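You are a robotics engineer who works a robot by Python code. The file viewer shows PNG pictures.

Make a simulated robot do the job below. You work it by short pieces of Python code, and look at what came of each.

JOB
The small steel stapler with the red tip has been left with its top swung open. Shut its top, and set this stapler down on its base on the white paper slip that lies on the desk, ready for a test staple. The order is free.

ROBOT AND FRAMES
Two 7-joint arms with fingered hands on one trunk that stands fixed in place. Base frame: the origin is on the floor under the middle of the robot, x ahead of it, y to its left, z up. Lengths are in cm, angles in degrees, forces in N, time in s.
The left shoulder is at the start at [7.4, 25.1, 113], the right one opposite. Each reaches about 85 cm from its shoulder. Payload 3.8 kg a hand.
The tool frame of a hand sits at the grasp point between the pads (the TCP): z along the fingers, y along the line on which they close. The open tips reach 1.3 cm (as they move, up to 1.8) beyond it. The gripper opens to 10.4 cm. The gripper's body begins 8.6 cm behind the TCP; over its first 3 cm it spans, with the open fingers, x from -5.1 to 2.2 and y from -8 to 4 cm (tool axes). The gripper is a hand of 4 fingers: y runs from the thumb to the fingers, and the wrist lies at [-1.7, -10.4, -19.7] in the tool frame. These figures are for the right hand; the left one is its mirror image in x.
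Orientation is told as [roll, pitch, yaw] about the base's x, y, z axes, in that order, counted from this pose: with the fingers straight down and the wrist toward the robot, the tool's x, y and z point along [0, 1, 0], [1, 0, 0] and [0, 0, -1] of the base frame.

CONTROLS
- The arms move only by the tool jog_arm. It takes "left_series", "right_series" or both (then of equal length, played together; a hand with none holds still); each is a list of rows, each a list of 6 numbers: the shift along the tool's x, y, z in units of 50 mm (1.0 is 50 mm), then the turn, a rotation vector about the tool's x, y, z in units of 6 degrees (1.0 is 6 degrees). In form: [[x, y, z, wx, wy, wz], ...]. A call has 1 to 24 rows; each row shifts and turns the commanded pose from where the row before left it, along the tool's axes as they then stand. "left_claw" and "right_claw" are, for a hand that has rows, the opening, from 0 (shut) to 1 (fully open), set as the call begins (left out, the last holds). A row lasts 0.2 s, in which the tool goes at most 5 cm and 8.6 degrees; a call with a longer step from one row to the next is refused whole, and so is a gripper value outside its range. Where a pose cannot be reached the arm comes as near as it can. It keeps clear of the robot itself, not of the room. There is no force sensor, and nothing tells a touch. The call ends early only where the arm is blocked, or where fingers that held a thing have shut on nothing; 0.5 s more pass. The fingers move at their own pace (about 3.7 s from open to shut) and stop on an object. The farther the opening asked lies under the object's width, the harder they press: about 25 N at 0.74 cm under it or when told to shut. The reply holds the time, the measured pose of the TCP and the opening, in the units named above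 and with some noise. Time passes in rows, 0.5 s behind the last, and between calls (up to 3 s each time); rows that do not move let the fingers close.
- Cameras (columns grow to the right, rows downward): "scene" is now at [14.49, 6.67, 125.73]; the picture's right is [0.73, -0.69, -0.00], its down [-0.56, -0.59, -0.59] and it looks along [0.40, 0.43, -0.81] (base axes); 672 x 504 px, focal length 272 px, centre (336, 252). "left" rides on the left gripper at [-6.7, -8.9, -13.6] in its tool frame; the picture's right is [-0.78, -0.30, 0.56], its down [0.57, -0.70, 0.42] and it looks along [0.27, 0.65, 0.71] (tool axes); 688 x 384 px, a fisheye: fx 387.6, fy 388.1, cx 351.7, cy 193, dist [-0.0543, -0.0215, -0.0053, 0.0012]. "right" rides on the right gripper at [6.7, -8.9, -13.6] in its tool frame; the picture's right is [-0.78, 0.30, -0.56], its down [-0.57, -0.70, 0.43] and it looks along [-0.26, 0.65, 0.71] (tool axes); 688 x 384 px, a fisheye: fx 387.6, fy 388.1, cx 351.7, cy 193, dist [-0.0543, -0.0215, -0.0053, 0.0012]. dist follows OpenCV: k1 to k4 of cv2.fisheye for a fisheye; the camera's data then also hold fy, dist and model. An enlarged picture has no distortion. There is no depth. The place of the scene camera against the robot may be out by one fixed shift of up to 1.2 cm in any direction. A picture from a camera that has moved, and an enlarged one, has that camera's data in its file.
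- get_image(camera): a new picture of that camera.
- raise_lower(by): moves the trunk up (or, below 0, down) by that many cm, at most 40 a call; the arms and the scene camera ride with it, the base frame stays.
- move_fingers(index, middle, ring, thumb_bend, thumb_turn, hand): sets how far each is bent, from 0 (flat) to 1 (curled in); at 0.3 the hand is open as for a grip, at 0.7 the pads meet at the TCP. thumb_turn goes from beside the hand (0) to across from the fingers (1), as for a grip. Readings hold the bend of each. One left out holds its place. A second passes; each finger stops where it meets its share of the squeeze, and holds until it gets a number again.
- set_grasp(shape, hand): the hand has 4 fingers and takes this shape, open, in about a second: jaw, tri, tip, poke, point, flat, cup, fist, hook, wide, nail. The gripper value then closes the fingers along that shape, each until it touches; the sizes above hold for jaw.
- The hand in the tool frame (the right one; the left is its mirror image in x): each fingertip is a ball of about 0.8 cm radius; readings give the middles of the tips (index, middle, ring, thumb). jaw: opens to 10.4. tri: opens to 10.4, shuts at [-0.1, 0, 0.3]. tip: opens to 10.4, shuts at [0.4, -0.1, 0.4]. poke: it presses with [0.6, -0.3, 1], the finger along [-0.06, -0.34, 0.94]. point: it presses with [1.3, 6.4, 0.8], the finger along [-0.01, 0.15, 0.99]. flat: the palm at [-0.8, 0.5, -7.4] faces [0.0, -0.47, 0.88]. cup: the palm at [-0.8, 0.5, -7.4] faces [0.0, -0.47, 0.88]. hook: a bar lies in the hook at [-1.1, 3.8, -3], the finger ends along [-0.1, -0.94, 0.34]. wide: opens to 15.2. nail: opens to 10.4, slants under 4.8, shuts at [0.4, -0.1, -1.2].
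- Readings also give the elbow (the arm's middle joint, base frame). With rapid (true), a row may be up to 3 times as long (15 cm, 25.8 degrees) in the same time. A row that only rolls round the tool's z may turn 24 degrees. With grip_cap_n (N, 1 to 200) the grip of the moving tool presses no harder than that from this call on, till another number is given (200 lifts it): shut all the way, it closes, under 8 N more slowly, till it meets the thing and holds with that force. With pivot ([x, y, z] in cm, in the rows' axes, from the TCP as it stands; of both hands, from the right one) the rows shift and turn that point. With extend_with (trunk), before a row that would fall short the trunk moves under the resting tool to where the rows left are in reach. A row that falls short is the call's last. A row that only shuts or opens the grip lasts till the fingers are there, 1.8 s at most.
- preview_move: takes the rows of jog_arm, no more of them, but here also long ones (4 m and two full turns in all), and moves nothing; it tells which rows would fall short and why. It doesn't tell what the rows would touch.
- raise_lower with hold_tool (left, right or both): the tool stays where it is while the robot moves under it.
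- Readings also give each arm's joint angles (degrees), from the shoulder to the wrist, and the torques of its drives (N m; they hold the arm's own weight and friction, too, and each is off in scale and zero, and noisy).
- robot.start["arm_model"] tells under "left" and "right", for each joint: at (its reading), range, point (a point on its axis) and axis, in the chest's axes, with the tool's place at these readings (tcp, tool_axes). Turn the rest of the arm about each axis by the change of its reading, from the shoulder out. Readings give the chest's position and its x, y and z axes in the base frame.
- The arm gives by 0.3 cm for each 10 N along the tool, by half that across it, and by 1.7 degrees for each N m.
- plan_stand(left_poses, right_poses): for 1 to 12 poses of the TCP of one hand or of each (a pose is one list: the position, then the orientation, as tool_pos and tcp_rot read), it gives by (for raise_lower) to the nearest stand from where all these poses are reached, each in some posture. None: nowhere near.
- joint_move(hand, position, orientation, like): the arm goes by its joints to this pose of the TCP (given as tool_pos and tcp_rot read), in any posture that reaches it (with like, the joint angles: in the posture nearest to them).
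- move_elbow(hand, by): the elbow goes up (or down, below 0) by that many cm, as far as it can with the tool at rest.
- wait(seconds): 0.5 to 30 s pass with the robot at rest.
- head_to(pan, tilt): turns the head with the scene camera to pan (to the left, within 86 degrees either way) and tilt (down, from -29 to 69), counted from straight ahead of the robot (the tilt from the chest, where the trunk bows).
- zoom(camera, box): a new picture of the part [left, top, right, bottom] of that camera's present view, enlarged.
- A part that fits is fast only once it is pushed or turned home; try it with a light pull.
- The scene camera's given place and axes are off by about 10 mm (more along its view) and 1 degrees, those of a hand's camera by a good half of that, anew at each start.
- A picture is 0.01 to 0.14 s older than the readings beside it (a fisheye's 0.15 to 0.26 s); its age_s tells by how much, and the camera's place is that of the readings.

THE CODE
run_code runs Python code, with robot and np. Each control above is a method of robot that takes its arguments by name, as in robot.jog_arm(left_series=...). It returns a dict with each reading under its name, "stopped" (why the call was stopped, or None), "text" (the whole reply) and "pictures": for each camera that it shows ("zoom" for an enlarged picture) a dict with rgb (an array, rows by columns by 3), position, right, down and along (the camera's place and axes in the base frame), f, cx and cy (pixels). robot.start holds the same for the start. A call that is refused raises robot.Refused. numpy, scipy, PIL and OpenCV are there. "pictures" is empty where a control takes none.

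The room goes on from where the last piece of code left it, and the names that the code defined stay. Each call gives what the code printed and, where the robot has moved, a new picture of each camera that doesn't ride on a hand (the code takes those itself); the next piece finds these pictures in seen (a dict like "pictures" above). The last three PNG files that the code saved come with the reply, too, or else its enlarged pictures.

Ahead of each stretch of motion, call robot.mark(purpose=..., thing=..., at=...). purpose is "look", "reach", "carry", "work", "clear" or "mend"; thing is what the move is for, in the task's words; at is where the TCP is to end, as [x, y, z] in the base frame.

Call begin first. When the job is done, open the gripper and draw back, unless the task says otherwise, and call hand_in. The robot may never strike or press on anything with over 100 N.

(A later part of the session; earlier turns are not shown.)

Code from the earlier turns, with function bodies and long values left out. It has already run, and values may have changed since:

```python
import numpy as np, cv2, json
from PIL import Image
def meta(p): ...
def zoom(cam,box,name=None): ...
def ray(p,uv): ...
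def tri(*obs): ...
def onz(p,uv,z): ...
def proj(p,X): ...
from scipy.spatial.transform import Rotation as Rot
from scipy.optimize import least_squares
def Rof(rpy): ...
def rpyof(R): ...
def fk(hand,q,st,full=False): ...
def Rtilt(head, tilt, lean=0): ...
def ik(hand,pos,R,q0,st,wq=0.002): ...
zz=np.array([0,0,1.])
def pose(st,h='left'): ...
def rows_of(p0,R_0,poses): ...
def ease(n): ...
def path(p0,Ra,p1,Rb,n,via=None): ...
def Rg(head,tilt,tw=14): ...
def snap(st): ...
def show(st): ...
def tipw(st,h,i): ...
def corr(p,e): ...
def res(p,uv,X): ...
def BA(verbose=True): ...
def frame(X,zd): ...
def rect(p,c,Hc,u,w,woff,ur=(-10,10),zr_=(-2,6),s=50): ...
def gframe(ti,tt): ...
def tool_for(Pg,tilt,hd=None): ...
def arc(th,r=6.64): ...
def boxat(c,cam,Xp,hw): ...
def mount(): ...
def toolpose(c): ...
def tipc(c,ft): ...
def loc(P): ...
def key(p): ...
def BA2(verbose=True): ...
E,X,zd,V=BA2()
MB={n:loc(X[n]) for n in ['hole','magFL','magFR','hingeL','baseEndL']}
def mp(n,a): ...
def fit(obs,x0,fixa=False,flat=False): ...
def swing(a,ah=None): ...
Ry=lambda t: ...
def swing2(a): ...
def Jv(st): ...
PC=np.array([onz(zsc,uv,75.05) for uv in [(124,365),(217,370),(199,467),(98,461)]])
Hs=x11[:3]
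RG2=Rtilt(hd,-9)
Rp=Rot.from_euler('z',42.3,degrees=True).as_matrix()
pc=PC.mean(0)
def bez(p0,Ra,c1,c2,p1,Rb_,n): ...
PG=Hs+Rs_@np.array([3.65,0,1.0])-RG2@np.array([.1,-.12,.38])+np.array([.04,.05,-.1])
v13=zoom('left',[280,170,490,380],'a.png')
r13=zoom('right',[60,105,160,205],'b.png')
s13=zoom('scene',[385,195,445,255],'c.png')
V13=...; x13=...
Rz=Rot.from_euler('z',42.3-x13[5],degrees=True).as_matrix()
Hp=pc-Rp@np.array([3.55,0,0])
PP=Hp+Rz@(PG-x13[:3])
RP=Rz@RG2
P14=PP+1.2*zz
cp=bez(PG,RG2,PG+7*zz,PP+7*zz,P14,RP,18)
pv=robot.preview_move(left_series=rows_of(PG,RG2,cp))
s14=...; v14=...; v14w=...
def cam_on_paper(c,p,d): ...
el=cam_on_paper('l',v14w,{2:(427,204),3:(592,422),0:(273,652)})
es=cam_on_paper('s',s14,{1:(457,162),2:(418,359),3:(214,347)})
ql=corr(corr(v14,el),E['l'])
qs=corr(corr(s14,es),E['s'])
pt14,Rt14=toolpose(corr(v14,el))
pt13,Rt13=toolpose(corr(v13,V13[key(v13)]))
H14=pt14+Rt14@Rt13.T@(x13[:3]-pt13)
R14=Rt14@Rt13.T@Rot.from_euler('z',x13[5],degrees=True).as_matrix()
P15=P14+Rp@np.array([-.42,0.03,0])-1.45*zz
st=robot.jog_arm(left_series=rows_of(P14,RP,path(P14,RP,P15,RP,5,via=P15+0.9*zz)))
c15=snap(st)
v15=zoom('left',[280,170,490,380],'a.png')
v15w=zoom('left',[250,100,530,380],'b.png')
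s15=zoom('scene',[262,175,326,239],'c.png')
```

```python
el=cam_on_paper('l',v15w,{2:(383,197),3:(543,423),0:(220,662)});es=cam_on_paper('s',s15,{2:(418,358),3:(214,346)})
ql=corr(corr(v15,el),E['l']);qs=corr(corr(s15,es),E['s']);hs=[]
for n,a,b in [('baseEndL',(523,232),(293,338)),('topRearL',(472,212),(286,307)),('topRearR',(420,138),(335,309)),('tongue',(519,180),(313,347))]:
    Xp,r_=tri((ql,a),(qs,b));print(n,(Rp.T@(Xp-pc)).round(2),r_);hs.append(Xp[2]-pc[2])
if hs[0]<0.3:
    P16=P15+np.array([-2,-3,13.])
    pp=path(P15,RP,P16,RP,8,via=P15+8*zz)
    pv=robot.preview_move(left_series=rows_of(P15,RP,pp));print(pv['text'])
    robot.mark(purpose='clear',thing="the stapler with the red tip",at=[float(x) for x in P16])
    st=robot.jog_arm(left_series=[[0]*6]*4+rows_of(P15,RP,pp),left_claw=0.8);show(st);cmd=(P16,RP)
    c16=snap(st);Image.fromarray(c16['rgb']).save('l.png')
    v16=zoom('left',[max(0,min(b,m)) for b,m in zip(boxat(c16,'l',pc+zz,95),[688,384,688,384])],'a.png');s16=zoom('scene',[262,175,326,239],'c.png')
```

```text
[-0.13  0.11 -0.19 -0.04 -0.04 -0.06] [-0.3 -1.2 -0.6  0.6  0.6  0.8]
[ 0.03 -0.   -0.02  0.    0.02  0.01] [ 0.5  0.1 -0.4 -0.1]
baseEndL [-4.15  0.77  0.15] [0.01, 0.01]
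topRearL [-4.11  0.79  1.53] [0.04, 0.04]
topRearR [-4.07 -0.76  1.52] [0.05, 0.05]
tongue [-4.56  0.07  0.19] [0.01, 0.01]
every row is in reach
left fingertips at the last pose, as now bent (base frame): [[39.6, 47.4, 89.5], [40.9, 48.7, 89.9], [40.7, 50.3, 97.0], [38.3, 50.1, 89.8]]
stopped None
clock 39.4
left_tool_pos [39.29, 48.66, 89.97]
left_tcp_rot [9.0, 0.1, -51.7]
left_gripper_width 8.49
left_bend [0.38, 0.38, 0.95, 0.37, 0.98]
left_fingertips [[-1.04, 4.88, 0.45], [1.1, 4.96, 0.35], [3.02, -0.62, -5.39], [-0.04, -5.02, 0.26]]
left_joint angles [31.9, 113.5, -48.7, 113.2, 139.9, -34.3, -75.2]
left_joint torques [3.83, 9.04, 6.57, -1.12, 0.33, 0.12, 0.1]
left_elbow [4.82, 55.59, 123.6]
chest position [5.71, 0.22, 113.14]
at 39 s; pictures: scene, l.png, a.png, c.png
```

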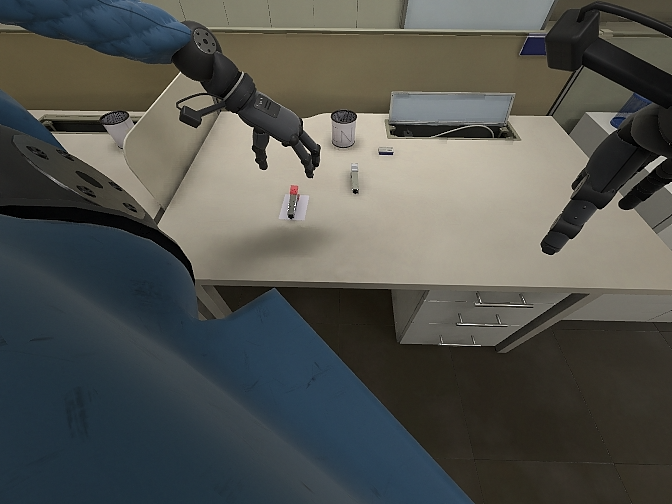

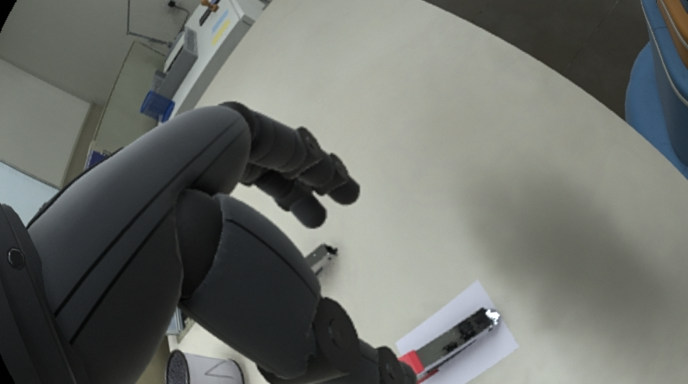

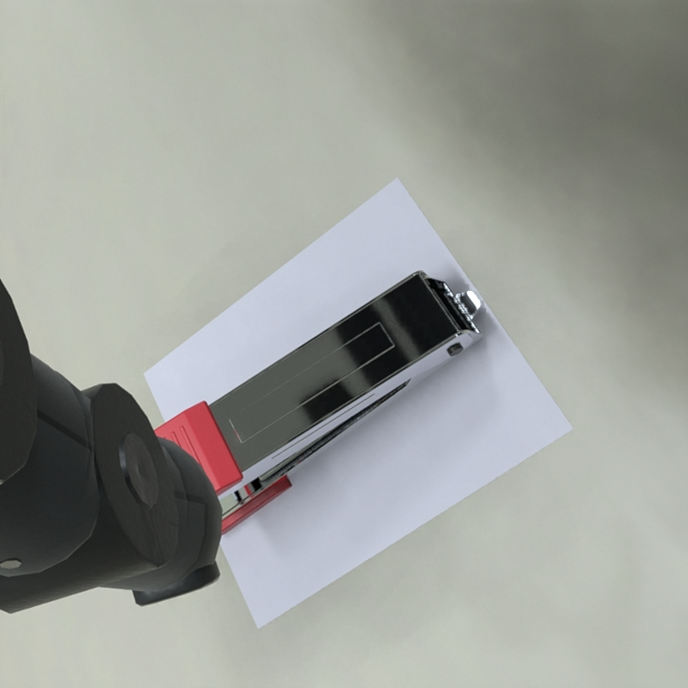

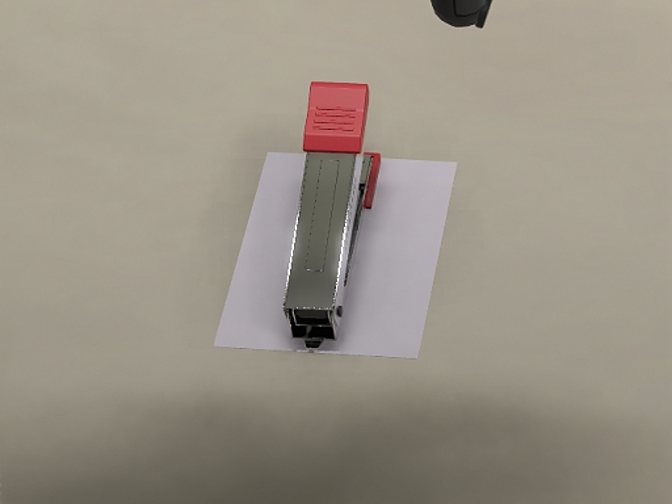

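```python
MB['baseRearR']=MB['baseRearL']*[1,-1,1];MB['baseFR']=MB['baseFL']*[1,-1,1]
x16,_=fit([('l',v16,dict(hingeL=(455,350),capRearR=(206,402),capRearL=(241,473),baseRearL=(292,487),baseEndL=(481,337))),
('s',s16,dict(capTipL=(311,87),capTipR=(367,89),capRearL=(304,148),capRearR=(361,151),hingeR=(340,312),baseRearR=(371,208),baseEndL=(293,338),baseEndR=(337,339)))],np.r_[Hp,0,0,43,149],flat=True)
print('hinge in slip frame',(Rp.T@(x16[:3]-pc)).round(2))
a=zoom('scene',[260,100,440,280],'a.png')
```

```text
fit [3.8700e+01 4.9800e+01 7.5890e+01 1.0000e-02 0.0000e+00 4.2910e+01
 1.4998e+02] rms 1.22
hinge in slip frame [-3.73  0.12  0.84]
at 39 s; pictures: a.png
```

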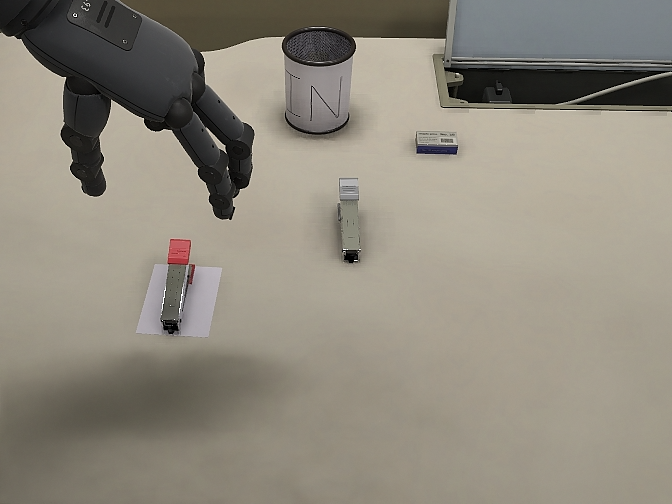

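Request:
hand_in()

```text
Handed in.
```

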